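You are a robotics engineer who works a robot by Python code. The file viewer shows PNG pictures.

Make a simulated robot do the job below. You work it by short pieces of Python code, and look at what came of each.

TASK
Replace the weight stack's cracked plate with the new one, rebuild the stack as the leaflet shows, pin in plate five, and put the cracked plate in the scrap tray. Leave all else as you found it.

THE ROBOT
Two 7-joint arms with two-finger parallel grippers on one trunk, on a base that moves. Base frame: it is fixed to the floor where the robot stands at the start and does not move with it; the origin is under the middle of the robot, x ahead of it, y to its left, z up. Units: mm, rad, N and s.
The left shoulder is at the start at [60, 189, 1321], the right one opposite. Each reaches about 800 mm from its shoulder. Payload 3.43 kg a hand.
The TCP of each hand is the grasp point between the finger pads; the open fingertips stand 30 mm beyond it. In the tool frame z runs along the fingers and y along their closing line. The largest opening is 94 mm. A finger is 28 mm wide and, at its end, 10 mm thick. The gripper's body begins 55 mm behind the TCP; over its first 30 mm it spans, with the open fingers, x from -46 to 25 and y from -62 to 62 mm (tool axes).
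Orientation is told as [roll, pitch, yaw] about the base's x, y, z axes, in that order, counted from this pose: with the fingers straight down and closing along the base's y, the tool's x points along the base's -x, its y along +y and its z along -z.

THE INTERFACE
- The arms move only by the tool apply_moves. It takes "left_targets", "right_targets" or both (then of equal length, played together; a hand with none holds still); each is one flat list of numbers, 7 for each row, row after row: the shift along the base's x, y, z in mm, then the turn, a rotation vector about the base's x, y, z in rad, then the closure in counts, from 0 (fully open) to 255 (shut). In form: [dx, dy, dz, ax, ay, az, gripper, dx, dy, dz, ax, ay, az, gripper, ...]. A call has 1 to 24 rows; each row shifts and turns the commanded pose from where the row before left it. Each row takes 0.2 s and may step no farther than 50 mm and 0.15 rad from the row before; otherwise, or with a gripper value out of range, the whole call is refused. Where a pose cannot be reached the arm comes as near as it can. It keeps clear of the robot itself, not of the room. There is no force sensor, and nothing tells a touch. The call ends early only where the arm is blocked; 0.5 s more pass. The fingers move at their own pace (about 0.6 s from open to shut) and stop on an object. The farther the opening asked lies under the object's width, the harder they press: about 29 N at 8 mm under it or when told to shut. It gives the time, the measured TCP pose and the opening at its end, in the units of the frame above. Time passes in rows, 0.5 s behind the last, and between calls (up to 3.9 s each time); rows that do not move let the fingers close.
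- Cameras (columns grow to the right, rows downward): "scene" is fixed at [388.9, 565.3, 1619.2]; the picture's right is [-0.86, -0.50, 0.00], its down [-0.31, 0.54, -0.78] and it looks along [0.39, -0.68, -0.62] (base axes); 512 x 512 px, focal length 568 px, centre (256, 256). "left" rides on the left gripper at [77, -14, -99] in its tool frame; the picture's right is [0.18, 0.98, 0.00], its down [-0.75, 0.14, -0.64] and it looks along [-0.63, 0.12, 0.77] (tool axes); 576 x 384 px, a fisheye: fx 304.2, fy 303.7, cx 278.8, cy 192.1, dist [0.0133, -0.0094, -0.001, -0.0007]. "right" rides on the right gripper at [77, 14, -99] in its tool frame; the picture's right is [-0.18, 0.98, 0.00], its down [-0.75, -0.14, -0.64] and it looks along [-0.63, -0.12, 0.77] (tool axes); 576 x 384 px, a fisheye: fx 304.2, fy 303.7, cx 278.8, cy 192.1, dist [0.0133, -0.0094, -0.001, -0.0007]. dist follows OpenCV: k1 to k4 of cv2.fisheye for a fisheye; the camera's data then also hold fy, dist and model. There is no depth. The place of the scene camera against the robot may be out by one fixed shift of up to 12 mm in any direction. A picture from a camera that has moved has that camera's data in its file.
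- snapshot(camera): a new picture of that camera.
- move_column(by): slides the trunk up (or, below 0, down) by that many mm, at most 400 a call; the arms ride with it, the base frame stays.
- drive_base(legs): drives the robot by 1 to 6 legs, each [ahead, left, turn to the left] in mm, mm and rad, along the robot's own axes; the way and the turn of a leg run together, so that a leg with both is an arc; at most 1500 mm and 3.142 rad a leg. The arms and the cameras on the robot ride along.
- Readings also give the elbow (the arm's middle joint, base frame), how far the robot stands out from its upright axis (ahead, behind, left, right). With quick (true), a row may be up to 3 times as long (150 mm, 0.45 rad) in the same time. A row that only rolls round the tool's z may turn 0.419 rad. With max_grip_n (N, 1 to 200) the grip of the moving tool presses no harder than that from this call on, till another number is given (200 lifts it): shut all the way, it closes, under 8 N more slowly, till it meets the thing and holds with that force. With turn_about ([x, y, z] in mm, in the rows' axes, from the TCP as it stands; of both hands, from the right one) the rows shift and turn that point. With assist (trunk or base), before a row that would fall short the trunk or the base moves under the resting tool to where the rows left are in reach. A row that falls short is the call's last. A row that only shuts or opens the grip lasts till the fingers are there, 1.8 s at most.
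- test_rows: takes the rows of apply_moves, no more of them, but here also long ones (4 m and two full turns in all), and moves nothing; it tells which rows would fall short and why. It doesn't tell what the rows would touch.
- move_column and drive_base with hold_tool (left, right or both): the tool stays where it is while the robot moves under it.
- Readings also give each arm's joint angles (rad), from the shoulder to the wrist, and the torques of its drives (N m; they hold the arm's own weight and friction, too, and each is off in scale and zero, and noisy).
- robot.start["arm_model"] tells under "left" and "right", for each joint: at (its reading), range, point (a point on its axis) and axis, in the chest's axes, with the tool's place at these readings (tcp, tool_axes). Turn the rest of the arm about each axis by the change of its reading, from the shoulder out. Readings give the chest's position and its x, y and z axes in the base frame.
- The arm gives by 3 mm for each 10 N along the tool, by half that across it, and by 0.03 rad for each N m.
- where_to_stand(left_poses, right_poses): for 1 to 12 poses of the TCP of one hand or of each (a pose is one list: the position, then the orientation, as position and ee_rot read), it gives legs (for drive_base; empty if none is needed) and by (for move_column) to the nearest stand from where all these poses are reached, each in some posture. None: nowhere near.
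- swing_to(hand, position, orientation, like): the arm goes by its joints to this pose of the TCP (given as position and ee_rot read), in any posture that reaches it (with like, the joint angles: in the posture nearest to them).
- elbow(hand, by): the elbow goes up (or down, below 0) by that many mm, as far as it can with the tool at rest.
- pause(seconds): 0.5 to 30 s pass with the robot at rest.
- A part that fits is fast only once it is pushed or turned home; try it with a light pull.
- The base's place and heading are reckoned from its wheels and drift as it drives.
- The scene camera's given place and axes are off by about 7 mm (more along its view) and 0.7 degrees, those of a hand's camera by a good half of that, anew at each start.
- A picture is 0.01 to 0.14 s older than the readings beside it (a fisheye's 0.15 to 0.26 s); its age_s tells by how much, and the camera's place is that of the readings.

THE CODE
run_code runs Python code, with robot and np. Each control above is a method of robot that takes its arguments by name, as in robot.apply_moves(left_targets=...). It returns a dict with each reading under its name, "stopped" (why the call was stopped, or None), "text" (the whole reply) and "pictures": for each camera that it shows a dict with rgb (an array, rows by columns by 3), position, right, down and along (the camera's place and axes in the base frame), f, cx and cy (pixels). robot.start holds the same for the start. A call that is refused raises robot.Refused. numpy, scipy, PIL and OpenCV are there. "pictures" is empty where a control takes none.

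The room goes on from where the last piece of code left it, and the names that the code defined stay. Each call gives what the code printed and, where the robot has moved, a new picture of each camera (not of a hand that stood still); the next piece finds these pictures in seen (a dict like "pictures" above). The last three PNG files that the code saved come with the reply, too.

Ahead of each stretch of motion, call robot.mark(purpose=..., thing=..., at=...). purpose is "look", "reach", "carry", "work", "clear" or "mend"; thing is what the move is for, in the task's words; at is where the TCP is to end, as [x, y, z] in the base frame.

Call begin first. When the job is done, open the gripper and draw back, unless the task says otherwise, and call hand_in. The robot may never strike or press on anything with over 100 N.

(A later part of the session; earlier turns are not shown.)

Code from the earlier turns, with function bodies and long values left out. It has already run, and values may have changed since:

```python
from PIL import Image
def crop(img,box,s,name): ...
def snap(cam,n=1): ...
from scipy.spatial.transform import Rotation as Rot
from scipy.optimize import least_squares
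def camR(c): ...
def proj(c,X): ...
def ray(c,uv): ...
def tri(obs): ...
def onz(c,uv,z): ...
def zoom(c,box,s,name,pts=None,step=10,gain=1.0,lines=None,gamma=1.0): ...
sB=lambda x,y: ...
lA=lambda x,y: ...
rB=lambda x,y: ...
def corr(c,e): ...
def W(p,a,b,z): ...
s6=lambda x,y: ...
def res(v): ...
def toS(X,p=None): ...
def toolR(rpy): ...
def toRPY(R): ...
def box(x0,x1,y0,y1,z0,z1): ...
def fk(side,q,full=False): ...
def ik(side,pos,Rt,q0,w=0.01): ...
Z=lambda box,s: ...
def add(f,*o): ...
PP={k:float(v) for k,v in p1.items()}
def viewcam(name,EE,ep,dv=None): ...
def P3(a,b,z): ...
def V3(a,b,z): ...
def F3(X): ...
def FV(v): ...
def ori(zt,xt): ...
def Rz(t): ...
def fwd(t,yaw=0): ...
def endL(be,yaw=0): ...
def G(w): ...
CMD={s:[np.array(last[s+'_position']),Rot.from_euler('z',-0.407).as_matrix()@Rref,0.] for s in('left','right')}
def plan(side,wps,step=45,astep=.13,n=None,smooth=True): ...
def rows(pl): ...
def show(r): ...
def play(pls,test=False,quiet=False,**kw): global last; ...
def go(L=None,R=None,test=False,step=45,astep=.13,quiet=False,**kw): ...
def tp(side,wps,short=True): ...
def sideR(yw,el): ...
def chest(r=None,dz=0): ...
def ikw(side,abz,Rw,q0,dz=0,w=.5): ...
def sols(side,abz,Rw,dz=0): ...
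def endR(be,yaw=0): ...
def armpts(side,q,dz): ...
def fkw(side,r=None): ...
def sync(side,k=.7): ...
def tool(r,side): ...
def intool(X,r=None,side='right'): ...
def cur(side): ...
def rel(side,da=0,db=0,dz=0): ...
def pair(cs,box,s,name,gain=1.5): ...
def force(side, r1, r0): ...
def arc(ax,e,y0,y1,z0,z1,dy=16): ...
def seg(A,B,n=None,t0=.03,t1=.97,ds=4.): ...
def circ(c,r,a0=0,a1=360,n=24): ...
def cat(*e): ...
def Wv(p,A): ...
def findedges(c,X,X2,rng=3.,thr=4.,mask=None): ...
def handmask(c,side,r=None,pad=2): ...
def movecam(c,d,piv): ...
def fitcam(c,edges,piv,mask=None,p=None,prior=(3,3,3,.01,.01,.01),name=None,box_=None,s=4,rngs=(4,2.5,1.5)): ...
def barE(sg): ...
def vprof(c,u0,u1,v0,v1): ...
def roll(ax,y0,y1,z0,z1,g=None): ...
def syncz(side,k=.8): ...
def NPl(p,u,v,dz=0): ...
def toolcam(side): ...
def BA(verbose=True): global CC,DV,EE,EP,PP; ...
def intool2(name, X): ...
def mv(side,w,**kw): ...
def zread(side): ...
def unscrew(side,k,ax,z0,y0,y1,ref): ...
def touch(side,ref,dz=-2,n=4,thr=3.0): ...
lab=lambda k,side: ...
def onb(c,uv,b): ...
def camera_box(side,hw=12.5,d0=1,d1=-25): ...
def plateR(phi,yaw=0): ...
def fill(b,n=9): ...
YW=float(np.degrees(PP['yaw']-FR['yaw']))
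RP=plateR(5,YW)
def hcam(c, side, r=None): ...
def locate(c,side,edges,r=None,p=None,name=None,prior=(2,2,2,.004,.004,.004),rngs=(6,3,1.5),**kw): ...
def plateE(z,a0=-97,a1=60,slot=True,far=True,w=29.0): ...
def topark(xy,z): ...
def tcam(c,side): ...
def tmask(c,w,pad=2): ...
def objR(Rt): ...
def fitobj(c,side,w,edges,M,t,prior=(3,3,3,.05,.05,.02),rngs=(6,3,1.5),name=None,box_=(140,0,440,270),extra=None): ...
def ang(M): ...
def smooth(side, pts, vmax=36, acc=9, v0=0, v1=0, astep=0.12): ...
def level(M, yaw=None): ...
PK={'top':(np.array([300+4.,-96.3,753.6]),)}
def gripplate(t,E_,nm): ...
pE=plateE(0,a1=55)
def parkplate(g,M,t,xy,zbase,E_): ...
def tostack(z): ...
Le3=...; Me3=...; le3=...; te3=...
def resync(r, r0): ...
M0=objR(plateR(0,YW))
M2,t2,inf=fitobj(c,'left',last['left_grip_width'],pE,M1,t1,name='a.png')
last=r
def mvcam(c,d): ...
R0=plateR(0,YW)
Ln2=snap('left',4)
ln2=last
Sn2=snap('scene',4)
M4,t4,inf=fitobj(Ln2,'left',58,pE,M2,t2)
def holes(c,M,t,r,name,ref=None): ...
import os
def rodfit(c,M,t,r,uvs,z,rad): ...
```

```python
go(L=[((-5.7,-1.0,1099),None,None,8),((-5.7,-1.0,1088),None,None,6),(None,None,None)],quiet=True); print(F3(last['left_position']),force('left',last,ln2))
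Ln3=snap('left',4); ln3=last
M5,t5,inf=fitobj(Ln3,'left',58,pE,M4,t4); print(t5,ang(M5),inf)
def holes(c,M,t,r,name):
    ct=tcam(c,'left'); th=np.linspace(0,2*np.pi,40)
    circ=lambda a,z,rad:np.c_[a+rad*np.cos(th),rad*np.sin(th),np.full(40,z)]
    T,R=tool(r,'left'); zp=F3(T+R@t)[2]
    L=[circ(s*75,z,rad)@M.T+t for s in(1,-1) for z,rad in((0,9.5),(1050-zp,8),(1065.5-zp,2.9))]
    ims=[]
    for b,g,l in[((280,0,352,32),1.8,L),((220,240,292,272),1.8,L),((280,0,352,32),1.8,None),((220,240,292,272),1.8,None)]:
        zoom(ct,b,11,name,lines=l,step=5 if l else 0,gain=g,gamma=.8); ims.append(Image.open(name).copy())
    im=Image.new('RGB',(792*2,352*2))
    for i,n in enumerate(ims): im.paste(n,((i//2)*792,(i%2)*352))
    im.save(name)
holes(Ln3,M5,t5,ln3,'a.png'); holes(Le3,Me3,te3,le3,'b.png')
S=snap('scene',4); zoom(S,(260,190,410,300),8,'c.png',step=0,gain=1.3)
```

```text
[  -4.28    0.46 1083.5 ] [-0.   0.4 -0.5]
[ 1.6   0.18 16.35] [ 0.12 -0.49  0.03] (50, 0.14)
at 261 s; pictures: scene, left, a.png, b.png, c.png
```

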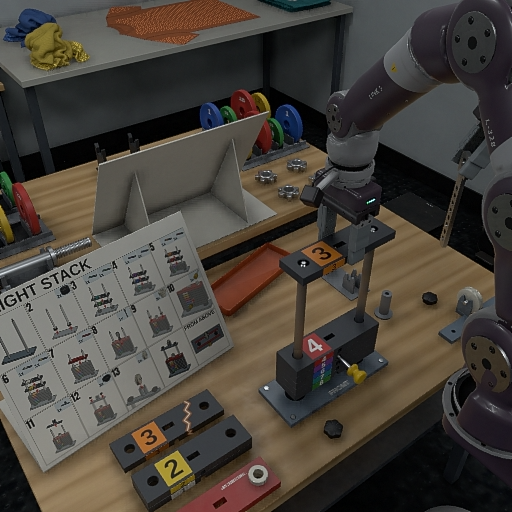

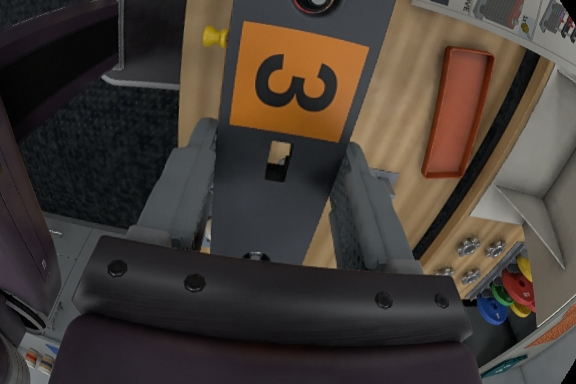

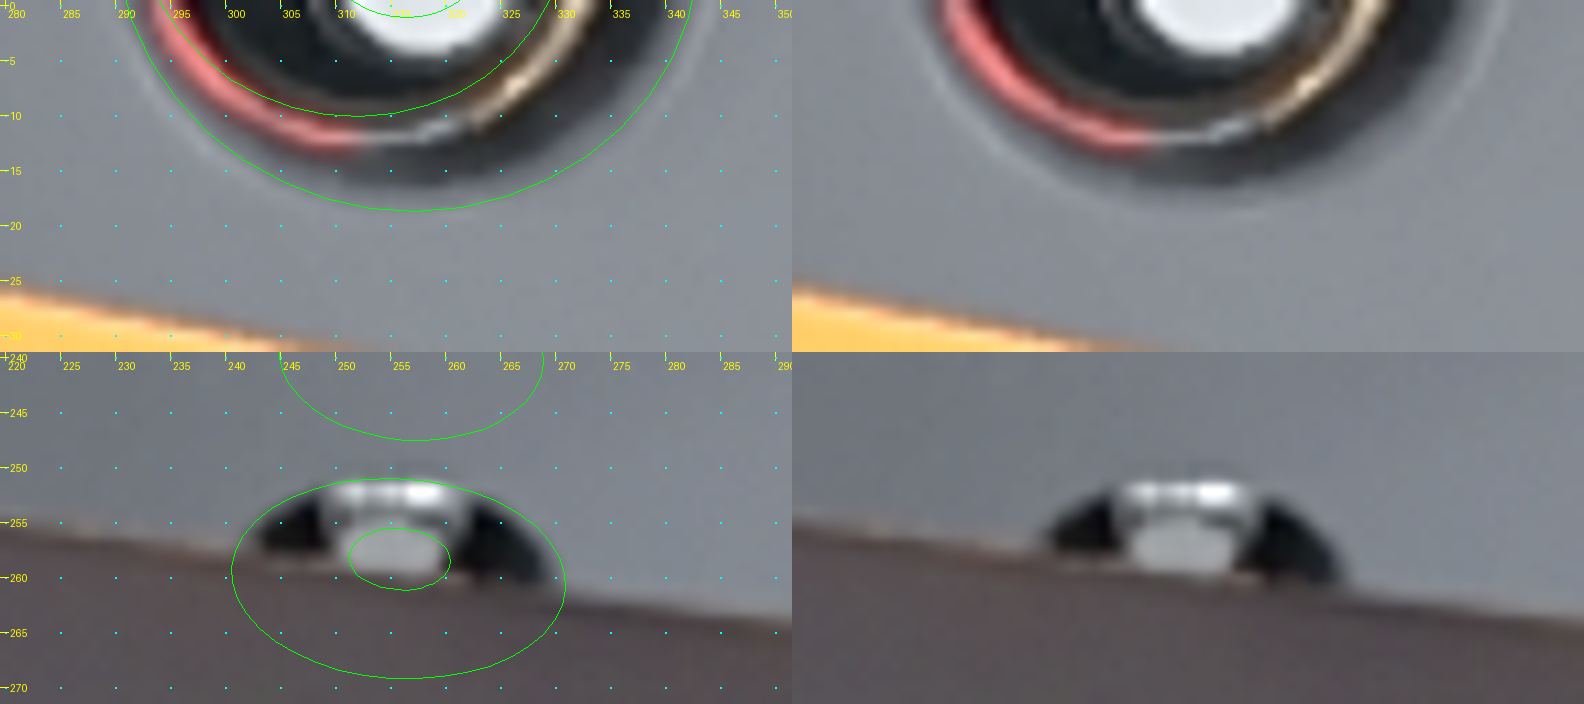

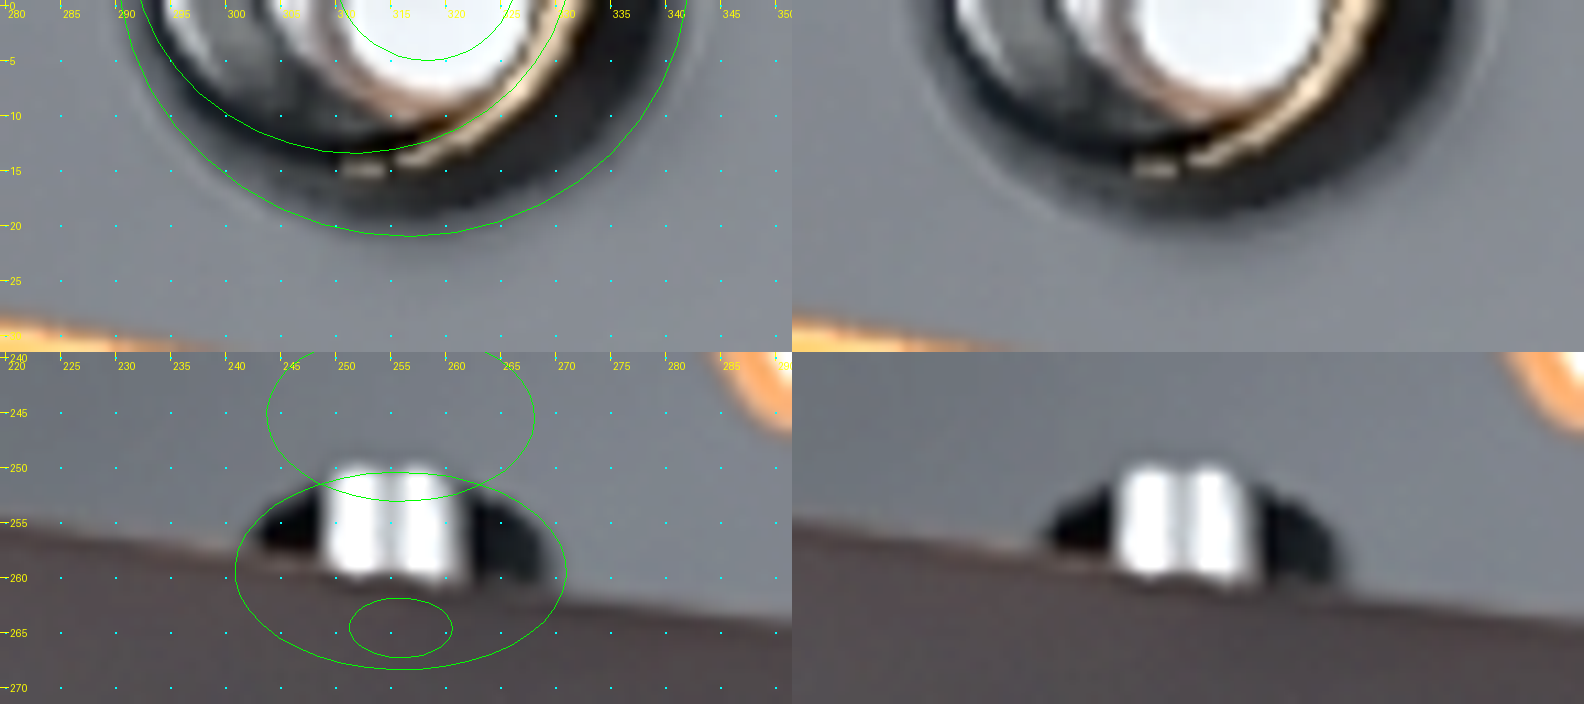

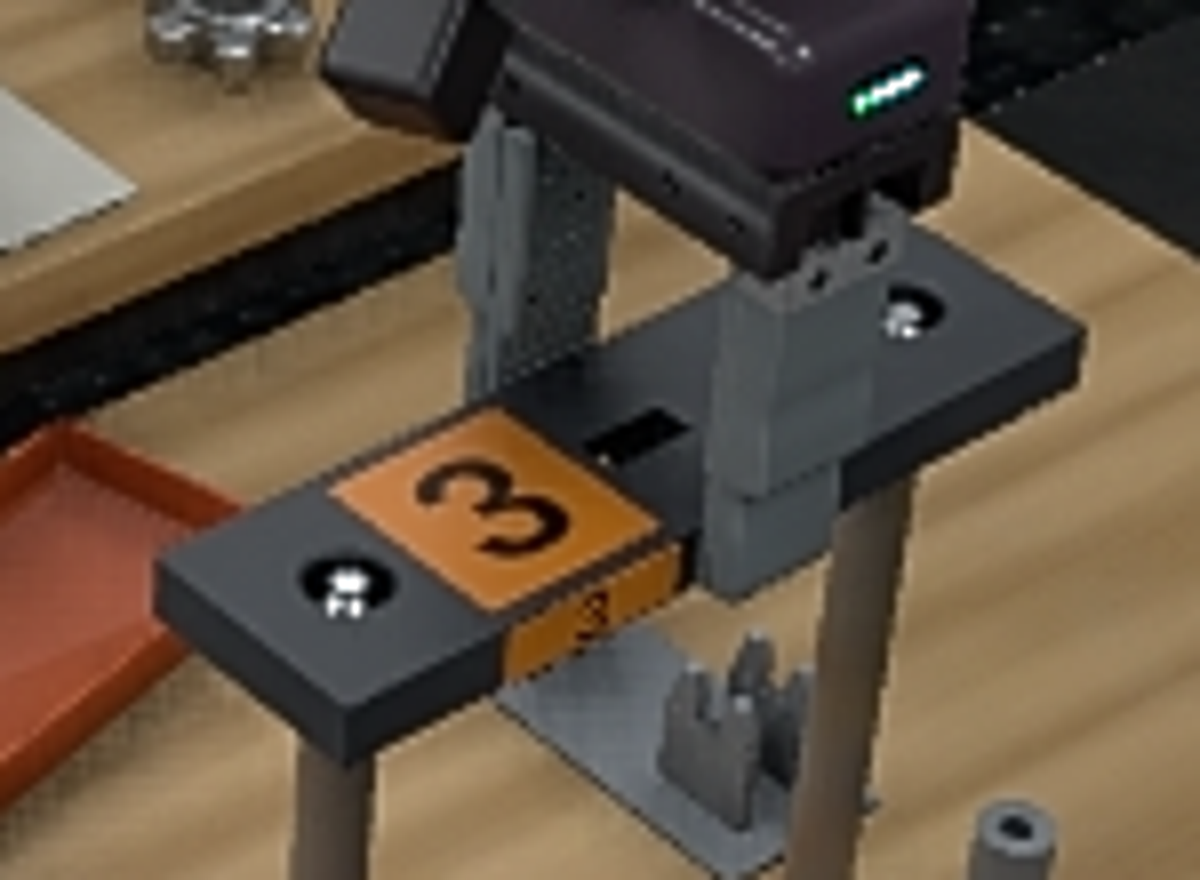

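```python
go(L=[((-5.7,-1.0,1074),None,None,5)],quiet=True); F=force('left',last,ln3); print(F3(last['left_position']),F)
if abs(F[2])<5:
    go(L=smooth('left',[((-5.7,-1.0,1058),None),((-5.7,-2.8,1012),plateR(5,YW))],vmax=16,acc=8)+[(None,None,None)],quiet=True); F=force('left',last,ln3); print(F3(last['left_position']),F); ln4=last
    c=snap('left',4); M6,t6,inf=fitobj(c,'left',58,pE,M5,t5); print(t6,ang(M6),inf)
    S=snap('scene',4); zoom(S,(260,190,410,340),7,'c.png',step=0,gain=1.3)
```

```text
[  -4.86    1.37 1072.4 ] [-2.3  0.1  1.5]
[  -5.34   -0.71 1010.4 ] [-0.7 -3.   3.3]
[ 1.48  0.2  16.54] [ 0.44 -0.31 -0.01] (50, 0.14)
at 263 s; pictures: scene, left, c.png
```

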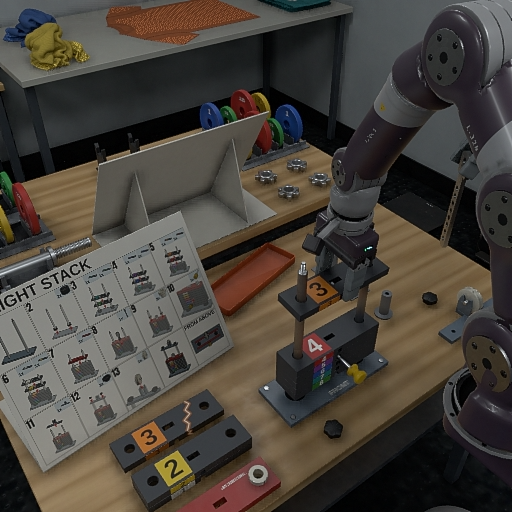

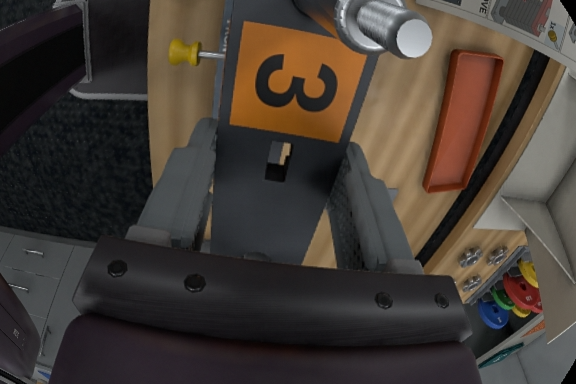

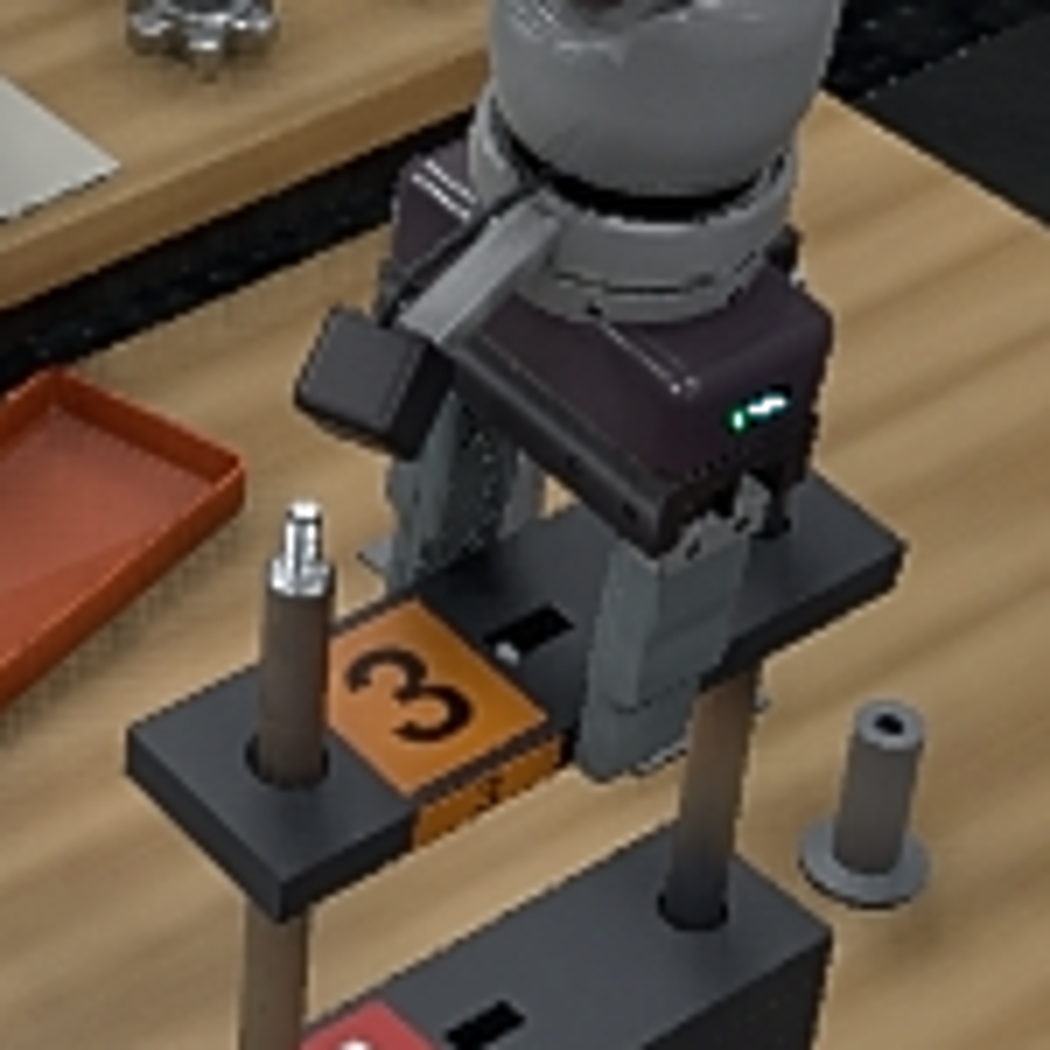

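```python
go(L=smooth('left',[((-5.7,-3.2,899),None)],vmax=24,acc=9),quiet=True); ln5=last; print(F3(last['left_position']),force('left',last,ln4))
go(L=[((-5.7,-3.2,890),None,None,4.5)],quiet=True); print(F3(last['left_position']),force('left',last,ln5))
c=snap('left',4); M6,t6,inf=fitobj(c,'left',58,pE,M5,t5); print(t6,ang(M6),inf)
S=snap('scene',4); zoom(S,(260,240,410,400),7,'c.png',step=0,gain=1.3)
```

```text
[ -5.81  -0.28 895.3 ] [ 2.3  4.6 -2.5]
[ -5.12  -1.68 890.7 ] [ 0.3  1.5 10.5]
[ 1.52  0.21 16.36] [ 0.47 -0.71 -0.01] (53, 0.16)
at 266 s; pictures: scene, left, c.png
```

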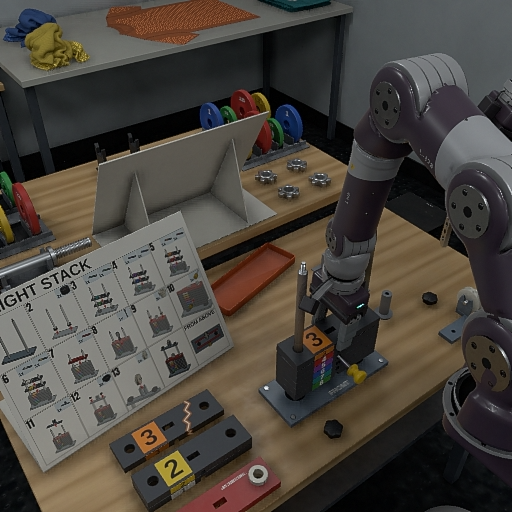

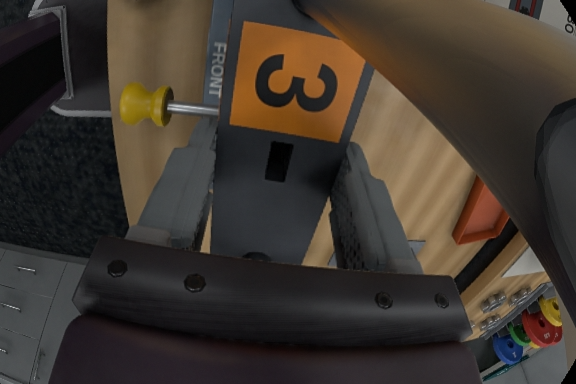

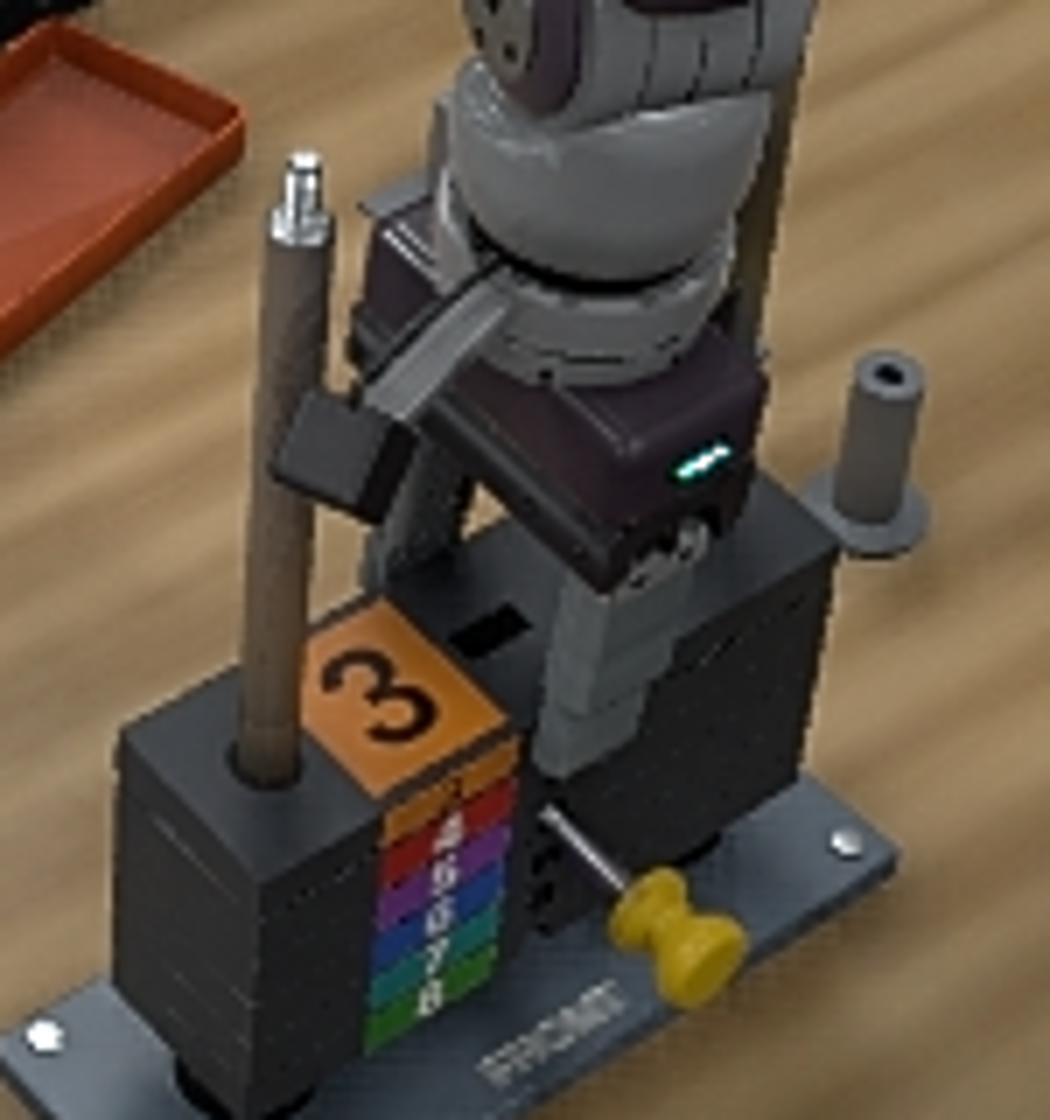

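```python
robot.mark(purpose="clear",thing="new plate",at=list(P3(-5.7,-3.2,1110)))
go(L=[(None,None,G(55)),(None,None,G(60)),(None,None,G(74))],quiet=True); print(last['left_grip_width'],force('left',last,ln5))
def fromstack(xy,z,R=None):
    c=cur('left'); R=R0 if R is None else R
    return smooth('left',[((c[0],c[1],1030),CMD['left'][1]),((c[0],c[1],1120),R0,36),((170,xy[1]*.7,1118),R,80),((xy[0],xy[1],1000),R,80),((xy[0],xy[1],z),R)],vmax=46,acc=14)+[(None,None,None)]
w=fromstack((298,-10),828)
go(L=w,test=True,astep=.15)
for k in '12c': print(k,np.degrees(FV(Rot.from_matrix(PK[k][1]@PK[k][2]@np.linalg.inv(R0@objR(R0))).as_rotvec())))
```

```text
74.0 [ 1.7  0.6 11.4]
left 21 every row is in reach
1 [ 0.  0. -0.]
2 [ 0.  0. -0.]
c [ 0.  0. -0.]
at 267 s; pictures: scene, left
```

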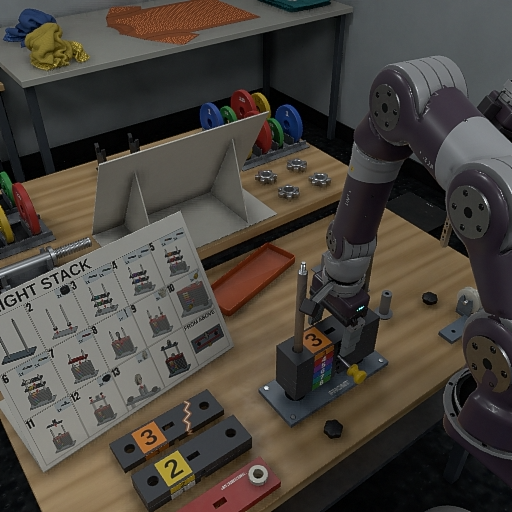

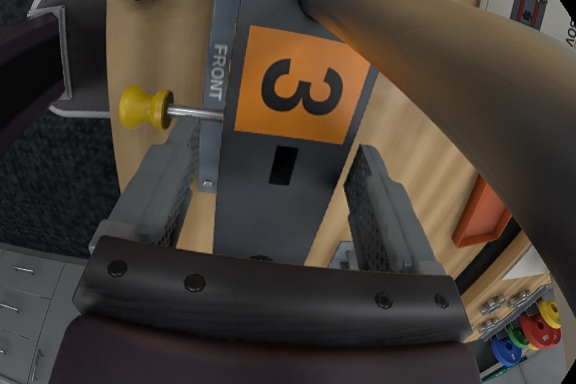

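```python
c=snap('left',4); Ms,ts,inf=fitobj(c,'left',74,pE,objR(RP),np.array([1.5,1,18])); T_,R_=tool(last,'left'); print('seated',ts,ang(Ms),inf,F3(T_+R_@ts))
robot.mark(purpose="reach",thing="plate two",at=list(P3(298,-10,787)))
go(L=w,astep=.15,quiet=True); print(last['stopped'],F3(last['left_position']))
c=snap('left',4); T_,R_=tool(last,'left'); t0=R_.T@(P3(300.5,-9.5,770.5)-T_)
M,t,inf=fitobj(c,'left',74,pE,M0,t0,prior=(4,4,3,.02,.02,.02),name='a.png'); print(t,ang(M),inf,F3(T_+R_@t))
S=snap('scene',4); zoom(S,(250,240,410,420),6,'c.png',step=0,gain=1.4)
```

```text
seated [ 1.1   2.54 14.54] [ 0.25 -6.24 -0.34] (68, 0.14) [ -3.56   2.14 873.64]
None [299.07  -8.27 825.9 ]
[-0.5   2.12 54.26] [ 0.13 -0.29 -0.53] (98, 0.15) [298.29  -6.15 771.65]
at 272 s; pictures: scene, left, a.png, c.png
```

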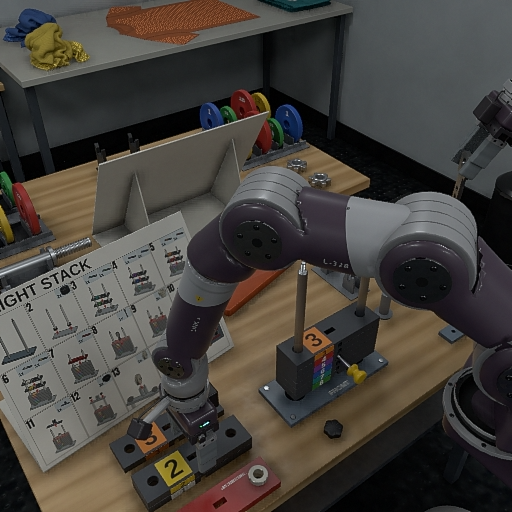

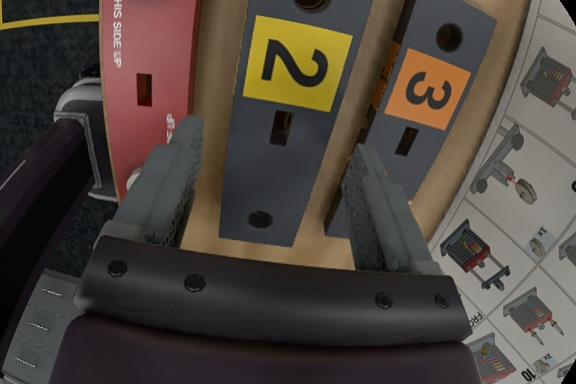

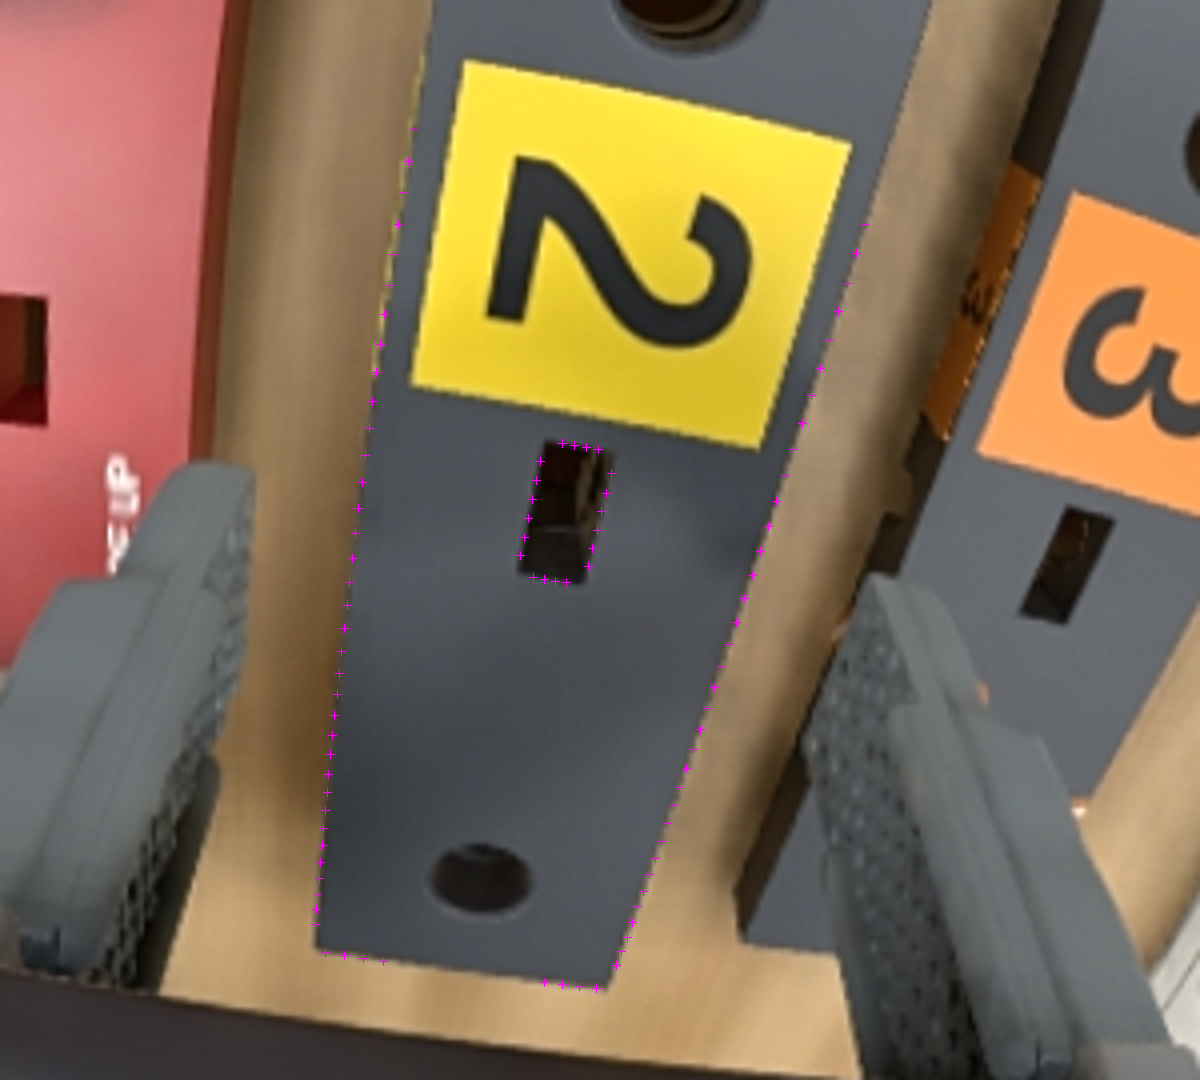

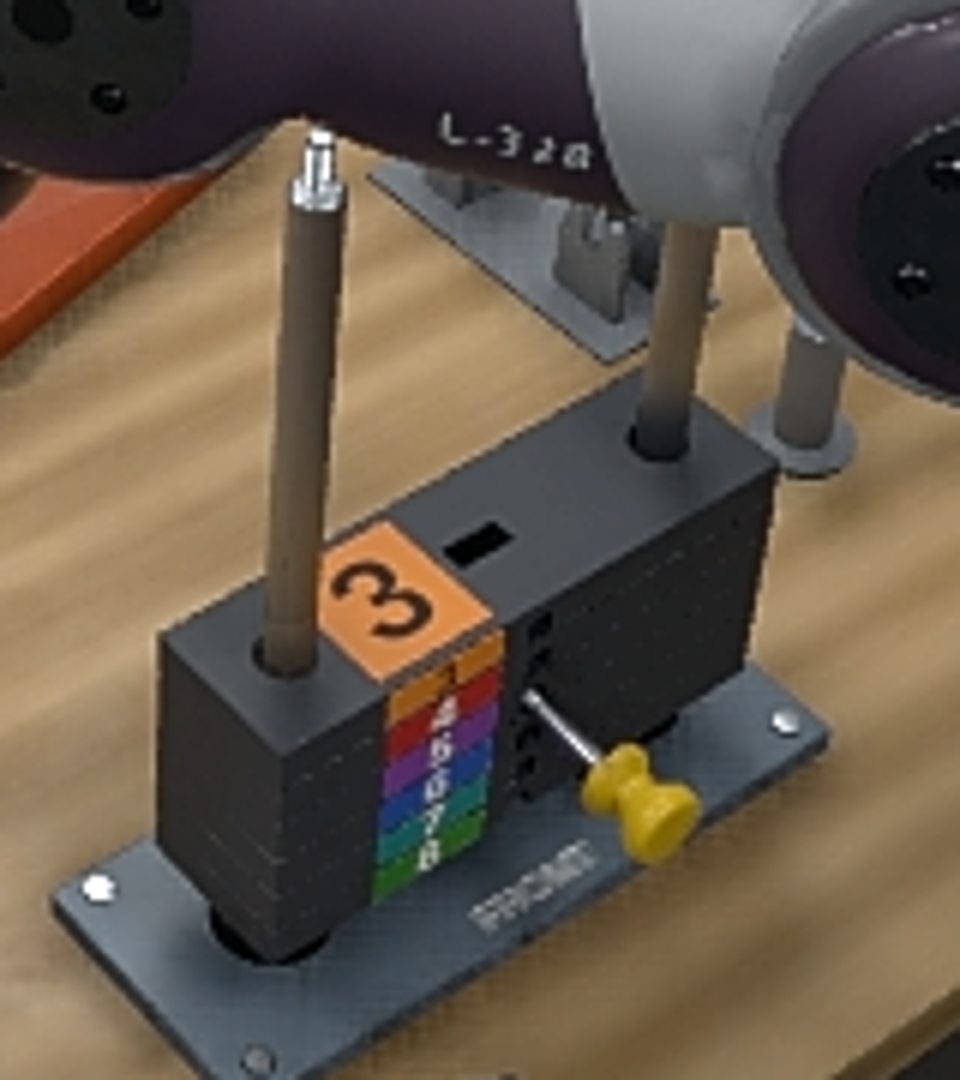

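```python
def pick(M,t,E_,nm,tt,zend,wexp=58):
    T_,R_=tool(last,'left'); tt=np.array(tt,float)
    g=cur('left')+FV(R_@(t-tt))
    Rg=CMD['left'][1]@Rot.from_rotvec([0,0,Rot.from_matrix(M@M0.T).as_rotvec()[2]]).as_matrix()
    go(L=smooth('left',[(tuple(g),Rg)],vmax=12,acc=6)+[(None,None,255),(None,None,255)],quiet=True); r1_=last; print(g,last['left_grip_width'],F3(last['left_position']))
    c=snap('left',4); M1,t1,inf=fitobj(c,'left',last['left_grip_width'],E_,M0,tt); print('gripped',t1,ang(M1),inf)
    robot.mark(purpose="carry",thing=nm,at=list(zend))
    go(L=[(rel('left',0,0,3),None,None,3),(rel('left',0,0,12),None,None,9),(None,None,None)],quiet=True); print('load',force('left',last,r1_),F3(last['left_position']))
    c=snap('left',4); M2,t2,inf=fitobj(c,'left',last['left_grip_width'],E_,M1,t1); print('lifted',t2,ang(M2),inf)
    return M2,t2
Mp,tp_=pick(M,t,pE,"plate two",(1.3,.3,17.0),P3(-5.5,-3,906))
```

```text
[296.    -8.19 790.75] 58.4 [297.23  -6.25 788.4 ]
gripped [ 2.    0.25 17.52] [ 0.01 -0.02  0.01] (53, 0.15)
load [  0.7   4.1 -14.3] [295.88  -6.09 800.4 ]
lifted [ 2.02  0.2  17.51] [ 0.12  0.46 -0.07] (53, 0.1)
at 275 s; pictures: scene, left
```

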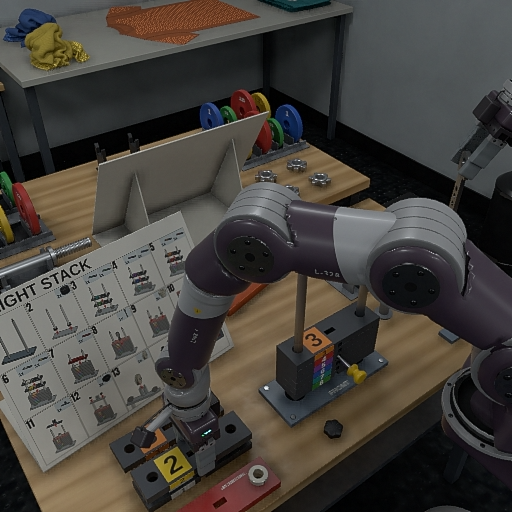

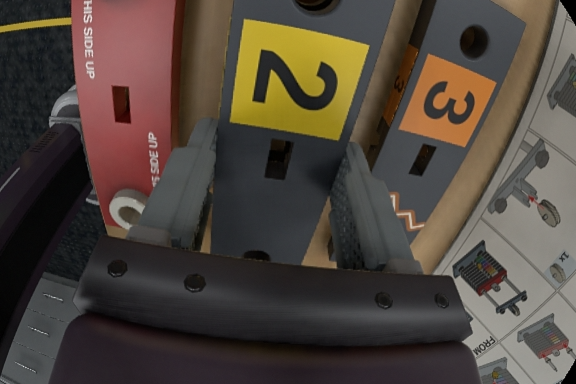

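```python
def tostuds(t,M,E_,dz=0):
    global ls0,Ms_,ts_
    c=cur('left'); a=-5.7-(t[0]-1.6); z=1088+(t[2]-16.35)+dz
    w=smooth('left',[((c[0],c[1],1040),None,70),((190,c[1]*.6,1137),R0,70),((a,-1,1135),R0,30),((a,-1,z+20),R0)],vmax=46,acc=12)
    go(L=w,astep=.15,quiet=True); ls0=last; print(F3(last['left_position']),last['stopped'])
    c=snap('left',3); Ms_,ts_,inf=fitobj(c,'left',58,E_,M,t); print(ts_,ang(Ms_),inf)
    T_,R_=tool(last,'left'); pc=F3(T_+R_@ts_); print('plate top',pc)
    if abs(pc[0]+3)>2.8 or abs(pc[1]-1.2)>2.8 or last['stopped']: return
    go(L=[((a,-1,z),None,None,7),(None,None,None)],quiet=True); print(F3(last['left_position']),force('left',last,ls0))
    c=snap('left',4); Ms_,ts_,inf=fitobj(c,'left',58,E_,Ms_,ts_); print(ts_,ang(Ms_),inf); holes(c,Ms_,ts_,last,'a.png'); return c
c=tostuds(tp_,Mp,pE)
```

```text
[  -6.52    0.58 1107.1 ] None
[ 2.26  0.2  17.2 ] [ 0.27 -0.41  0.03] (51, 0.14)
plate top [  -4.3     0.81 1089.9 ]
[  -5.16    1.18 1088.  ] [ 0.2 -0.4  1.3]
[ 2.26  0.19 17.19] [ 0.18 -0.38 -0.02] (51, 0.14)
at 281 s; pictures: scene, left, a.png
```

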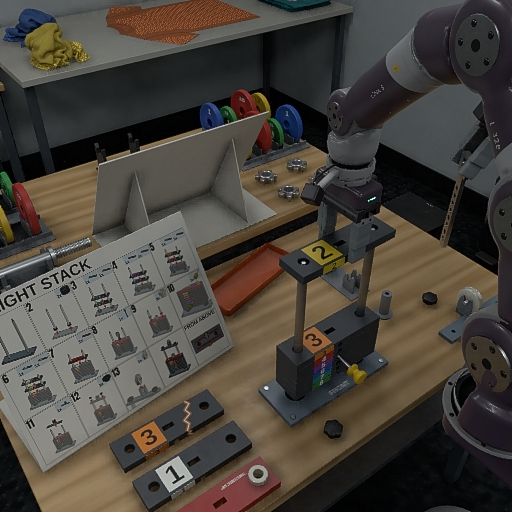

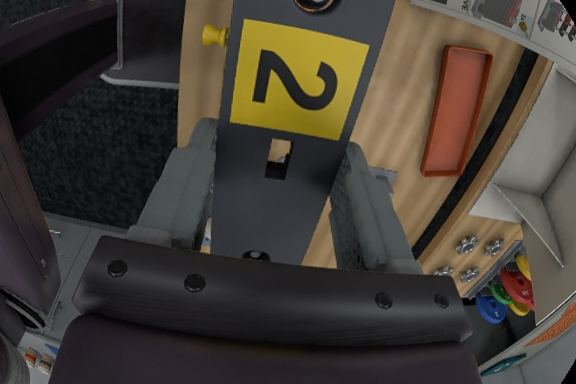

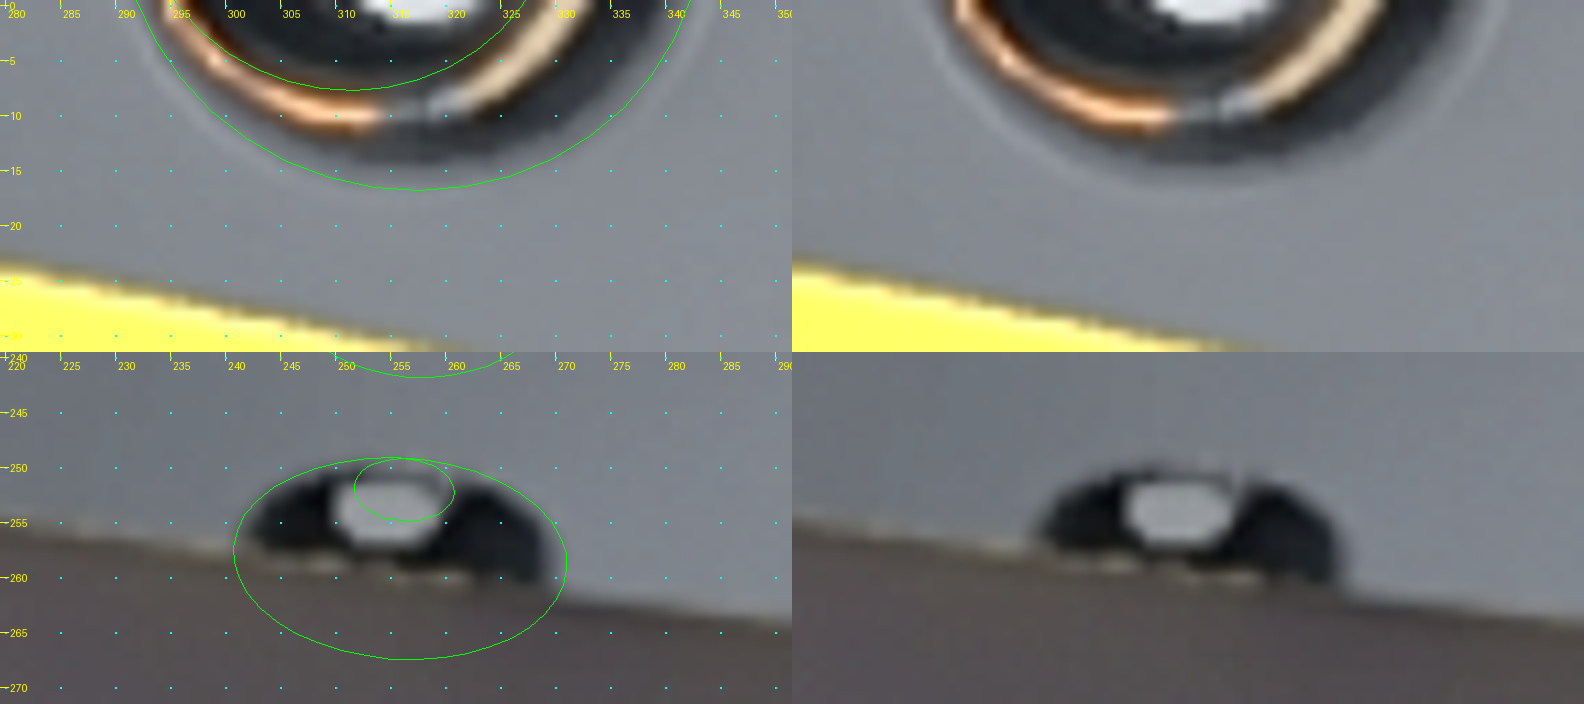

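```python
def slidedown(t,ztop,th=16):
    global ls1,ls2
    ls1=last; a=cur('left')[0]
    go(L=[((a,-1.0,1074+t[2]-16.35),None,None,5)],quiet=True); F=force('left',last,ls1); print(F3(last['left_position']),F)
    if abs(F[2])>5: return False
    zc=ztop+th+t[2]+1.2
    go(L=smooth('left',[((a,-1.0,1058),None),((a,-3.0,1012),RP),((a,-3.8,zc+9),RP)],vmax=24,acc=8),quiet=True); ls2=last; print(F3(last['left_position']),force('left',last,ls1))
    go(L=[((a,-3.8,zc),None,None,4.5)],quiet=True); F=force('left',last,ls2); print(F3(last['left_position']),F)
    return F
print(np.allclose(RP,plateR(5,YW)))
F=slidedown(ts_,872.5)
c=snap('left',4); M6,t6,inf=fitobj(c,'left',58,pE,Ms_,ts_); T_,R_=tool(last,'left'); print(t6,ang(M6),inf,F3(T_+R_@t6))
```

```text
True
[  -5.92    1.19 1072.3 ] [ 0.1  2.3 -0.2]
[ -7.25  -0.08 913.5 ] [-1.5  0.8  1.9]
[ -6.25  -0.53 907.4 ] [4.  1.9 8.6]
[ 2.21  0.2  17.19] [ 0.57 -0.48 -0.02] (53, 0.15) [ -4.11   1.02 890.27]
at 285 s; pictures: scene, left
```

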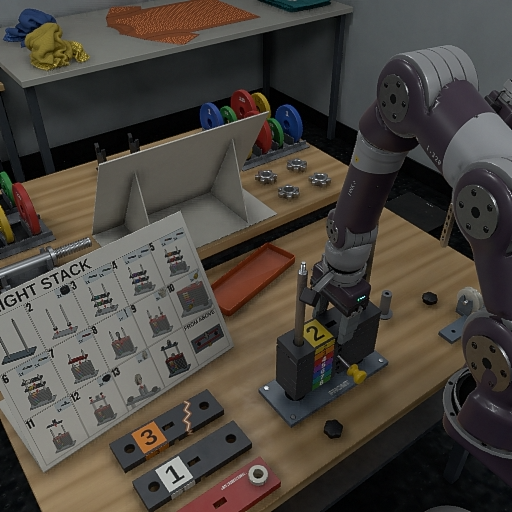

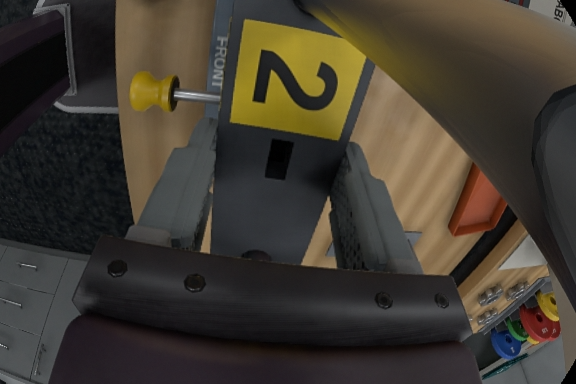

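```python
def release(nm,E_):
    robot.mark(purpose="clear",thing=nm,at=list(P3(*cur('left')[:2],1110)))
    go(L=[(None,None,G(55)),(None,None,G(60)),(None,None,G(74))],quiet=True)
    c=snap('left',4); Ms,ts,inf=fitobj(c,'left',74,E_,objR(RP),np.array([2,1.5,17.5])); T_,R_=tool(last,'left'); print('seated',ts,ang(Ms),inf,F3(T_+R_@ts))
release("plate two",pE)
robot.mark(purpose="reach",thing="plate one",at=list(P3(296,-8,772)))
go(L=fromstack((296.5,-8),812),astep=.15,quiet=True); print(last['stopped'],F3(last['left_position']))
c=snap('left',4); T_,R_=tool(last,'left'); t0=R_.T@(P3(298.3,-6.5,755.3)-T_)
M,t,inf=fitobj(c,'left',74,pE,M0,t0,prior=(4,4,3,.02,.02,.02),name='a.png'); print(t,ang(M),inf,F3(T_+R_@t))
S=snap('scene',4); zoom(S,(250,240,410,420),6,'c.png',step=0,gain=1.4)
```

```text
seated [ 2.38  2.72 15.78] [ 0.29 -6.09 -0.36] (73, 0.2) [ -3.75   2.03 889.53]
None [299.15  -7.1  809.1 ]
[ 0.76 -0.79 53.89] [ 0.06  0.13 -0.29] (98, 0.18) [299.81  -7.83 755.2 ]
at 292 s; pictures: scene, left, a.png, c.png
```

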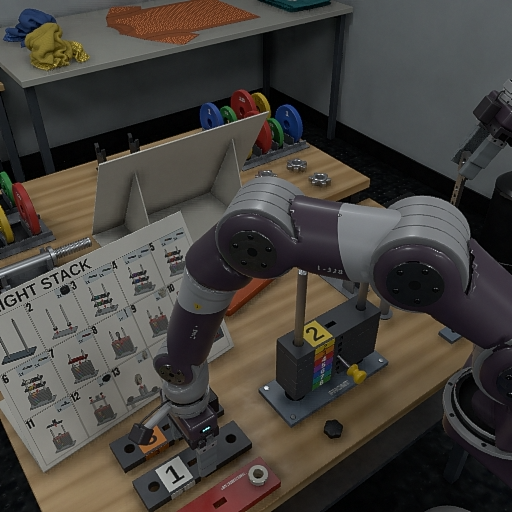

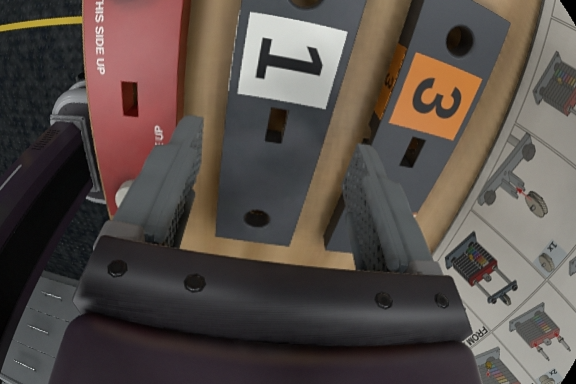

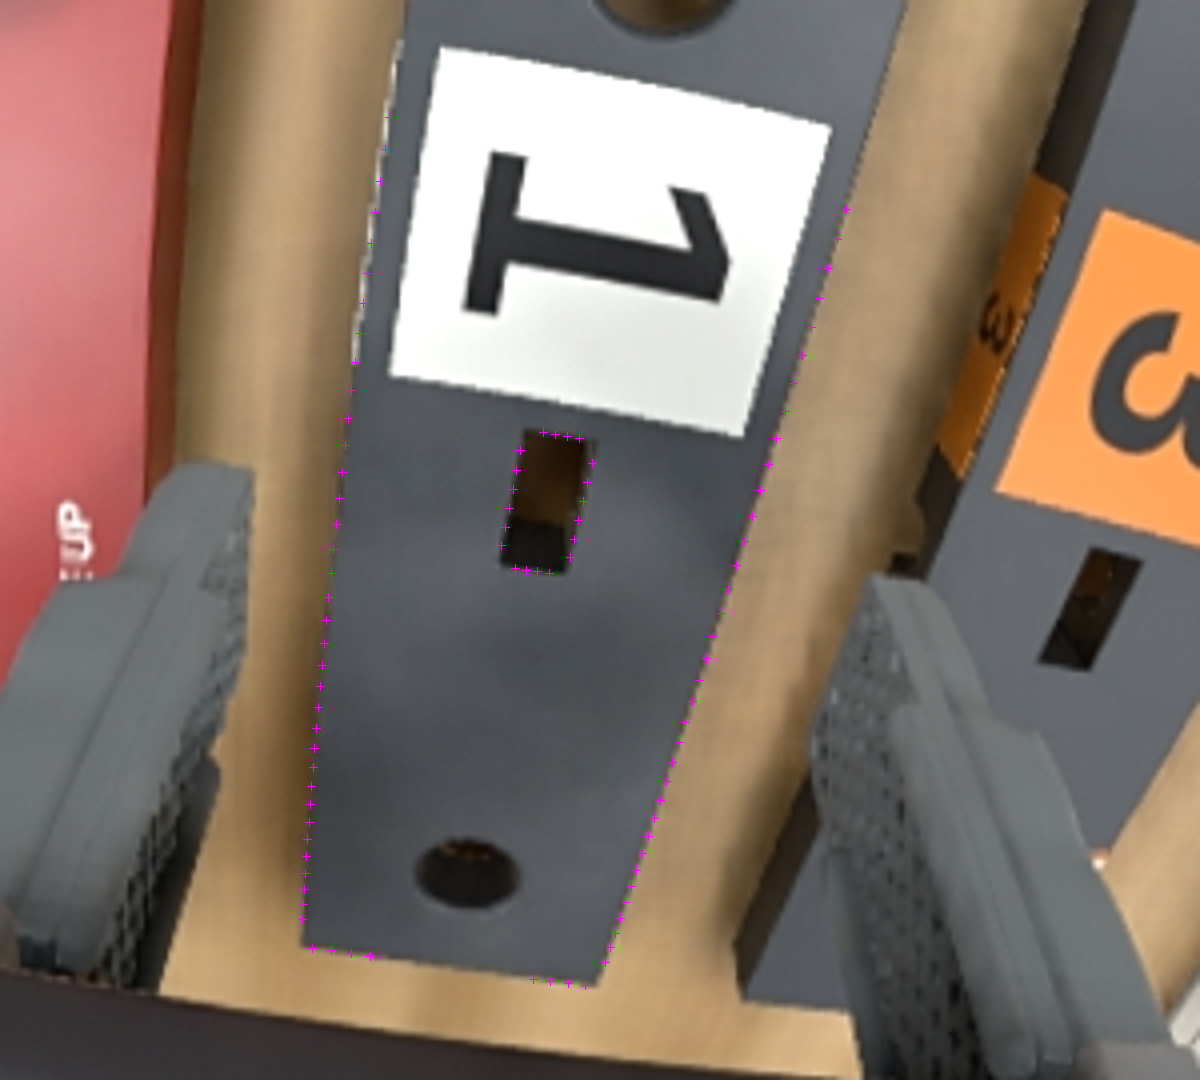

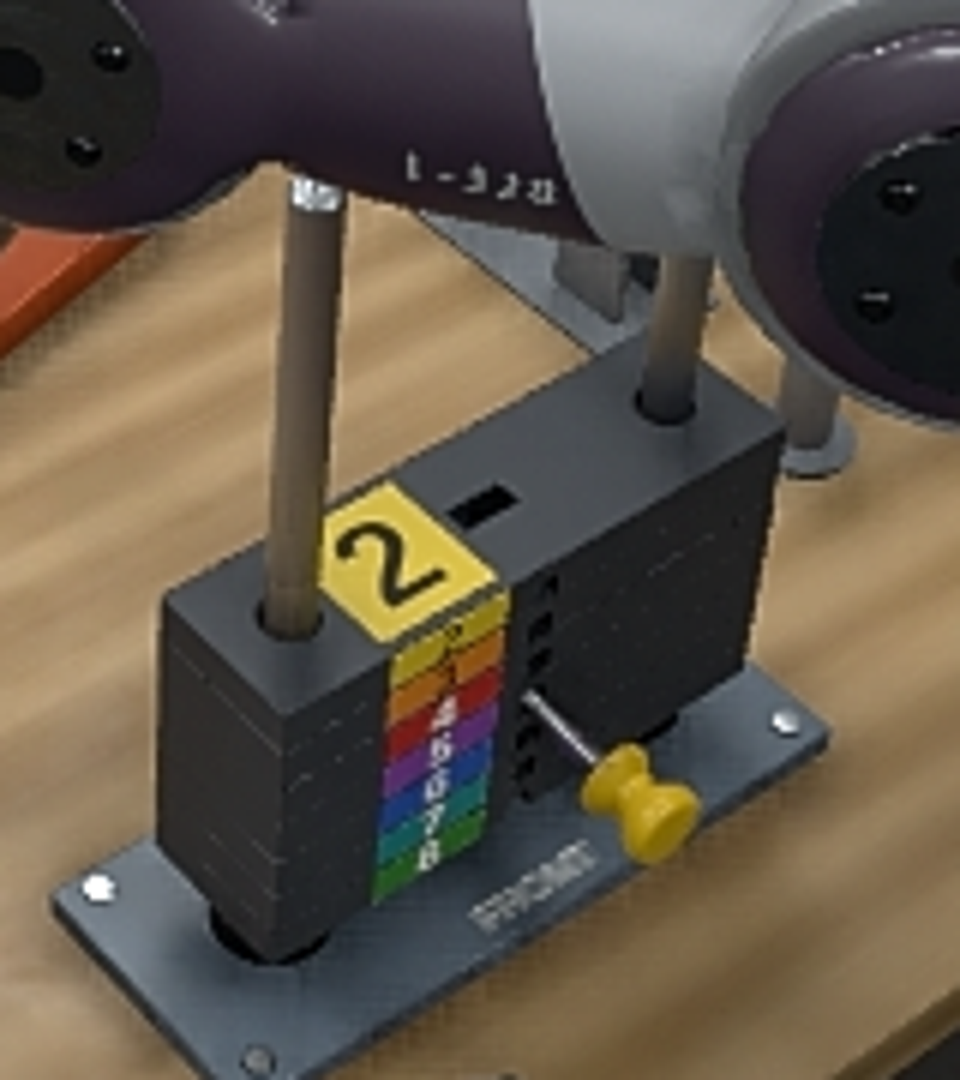

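```python
Mp,tp_=pick(M,t,pE,"plate one",(0.8,.3,16.8),P3(-5.5,-3,922))
```

```text
[296.4   -9.06 774.9 ] 57.9 [296.76  -8.55 771.4 ]
gripped [ 3.02  0.31 16.1 ] [ 0.33 -0.51 -0.23] (51, 0.13)
load [  1.2  -3.1 -10.4] [297.76  -7.03 784.3 ]
lifted [ 2.86  0.3  16.34] [ 0.41 -0.09 -0.22] (52, 0.15)
at 295 s; pictures: scene, left
```

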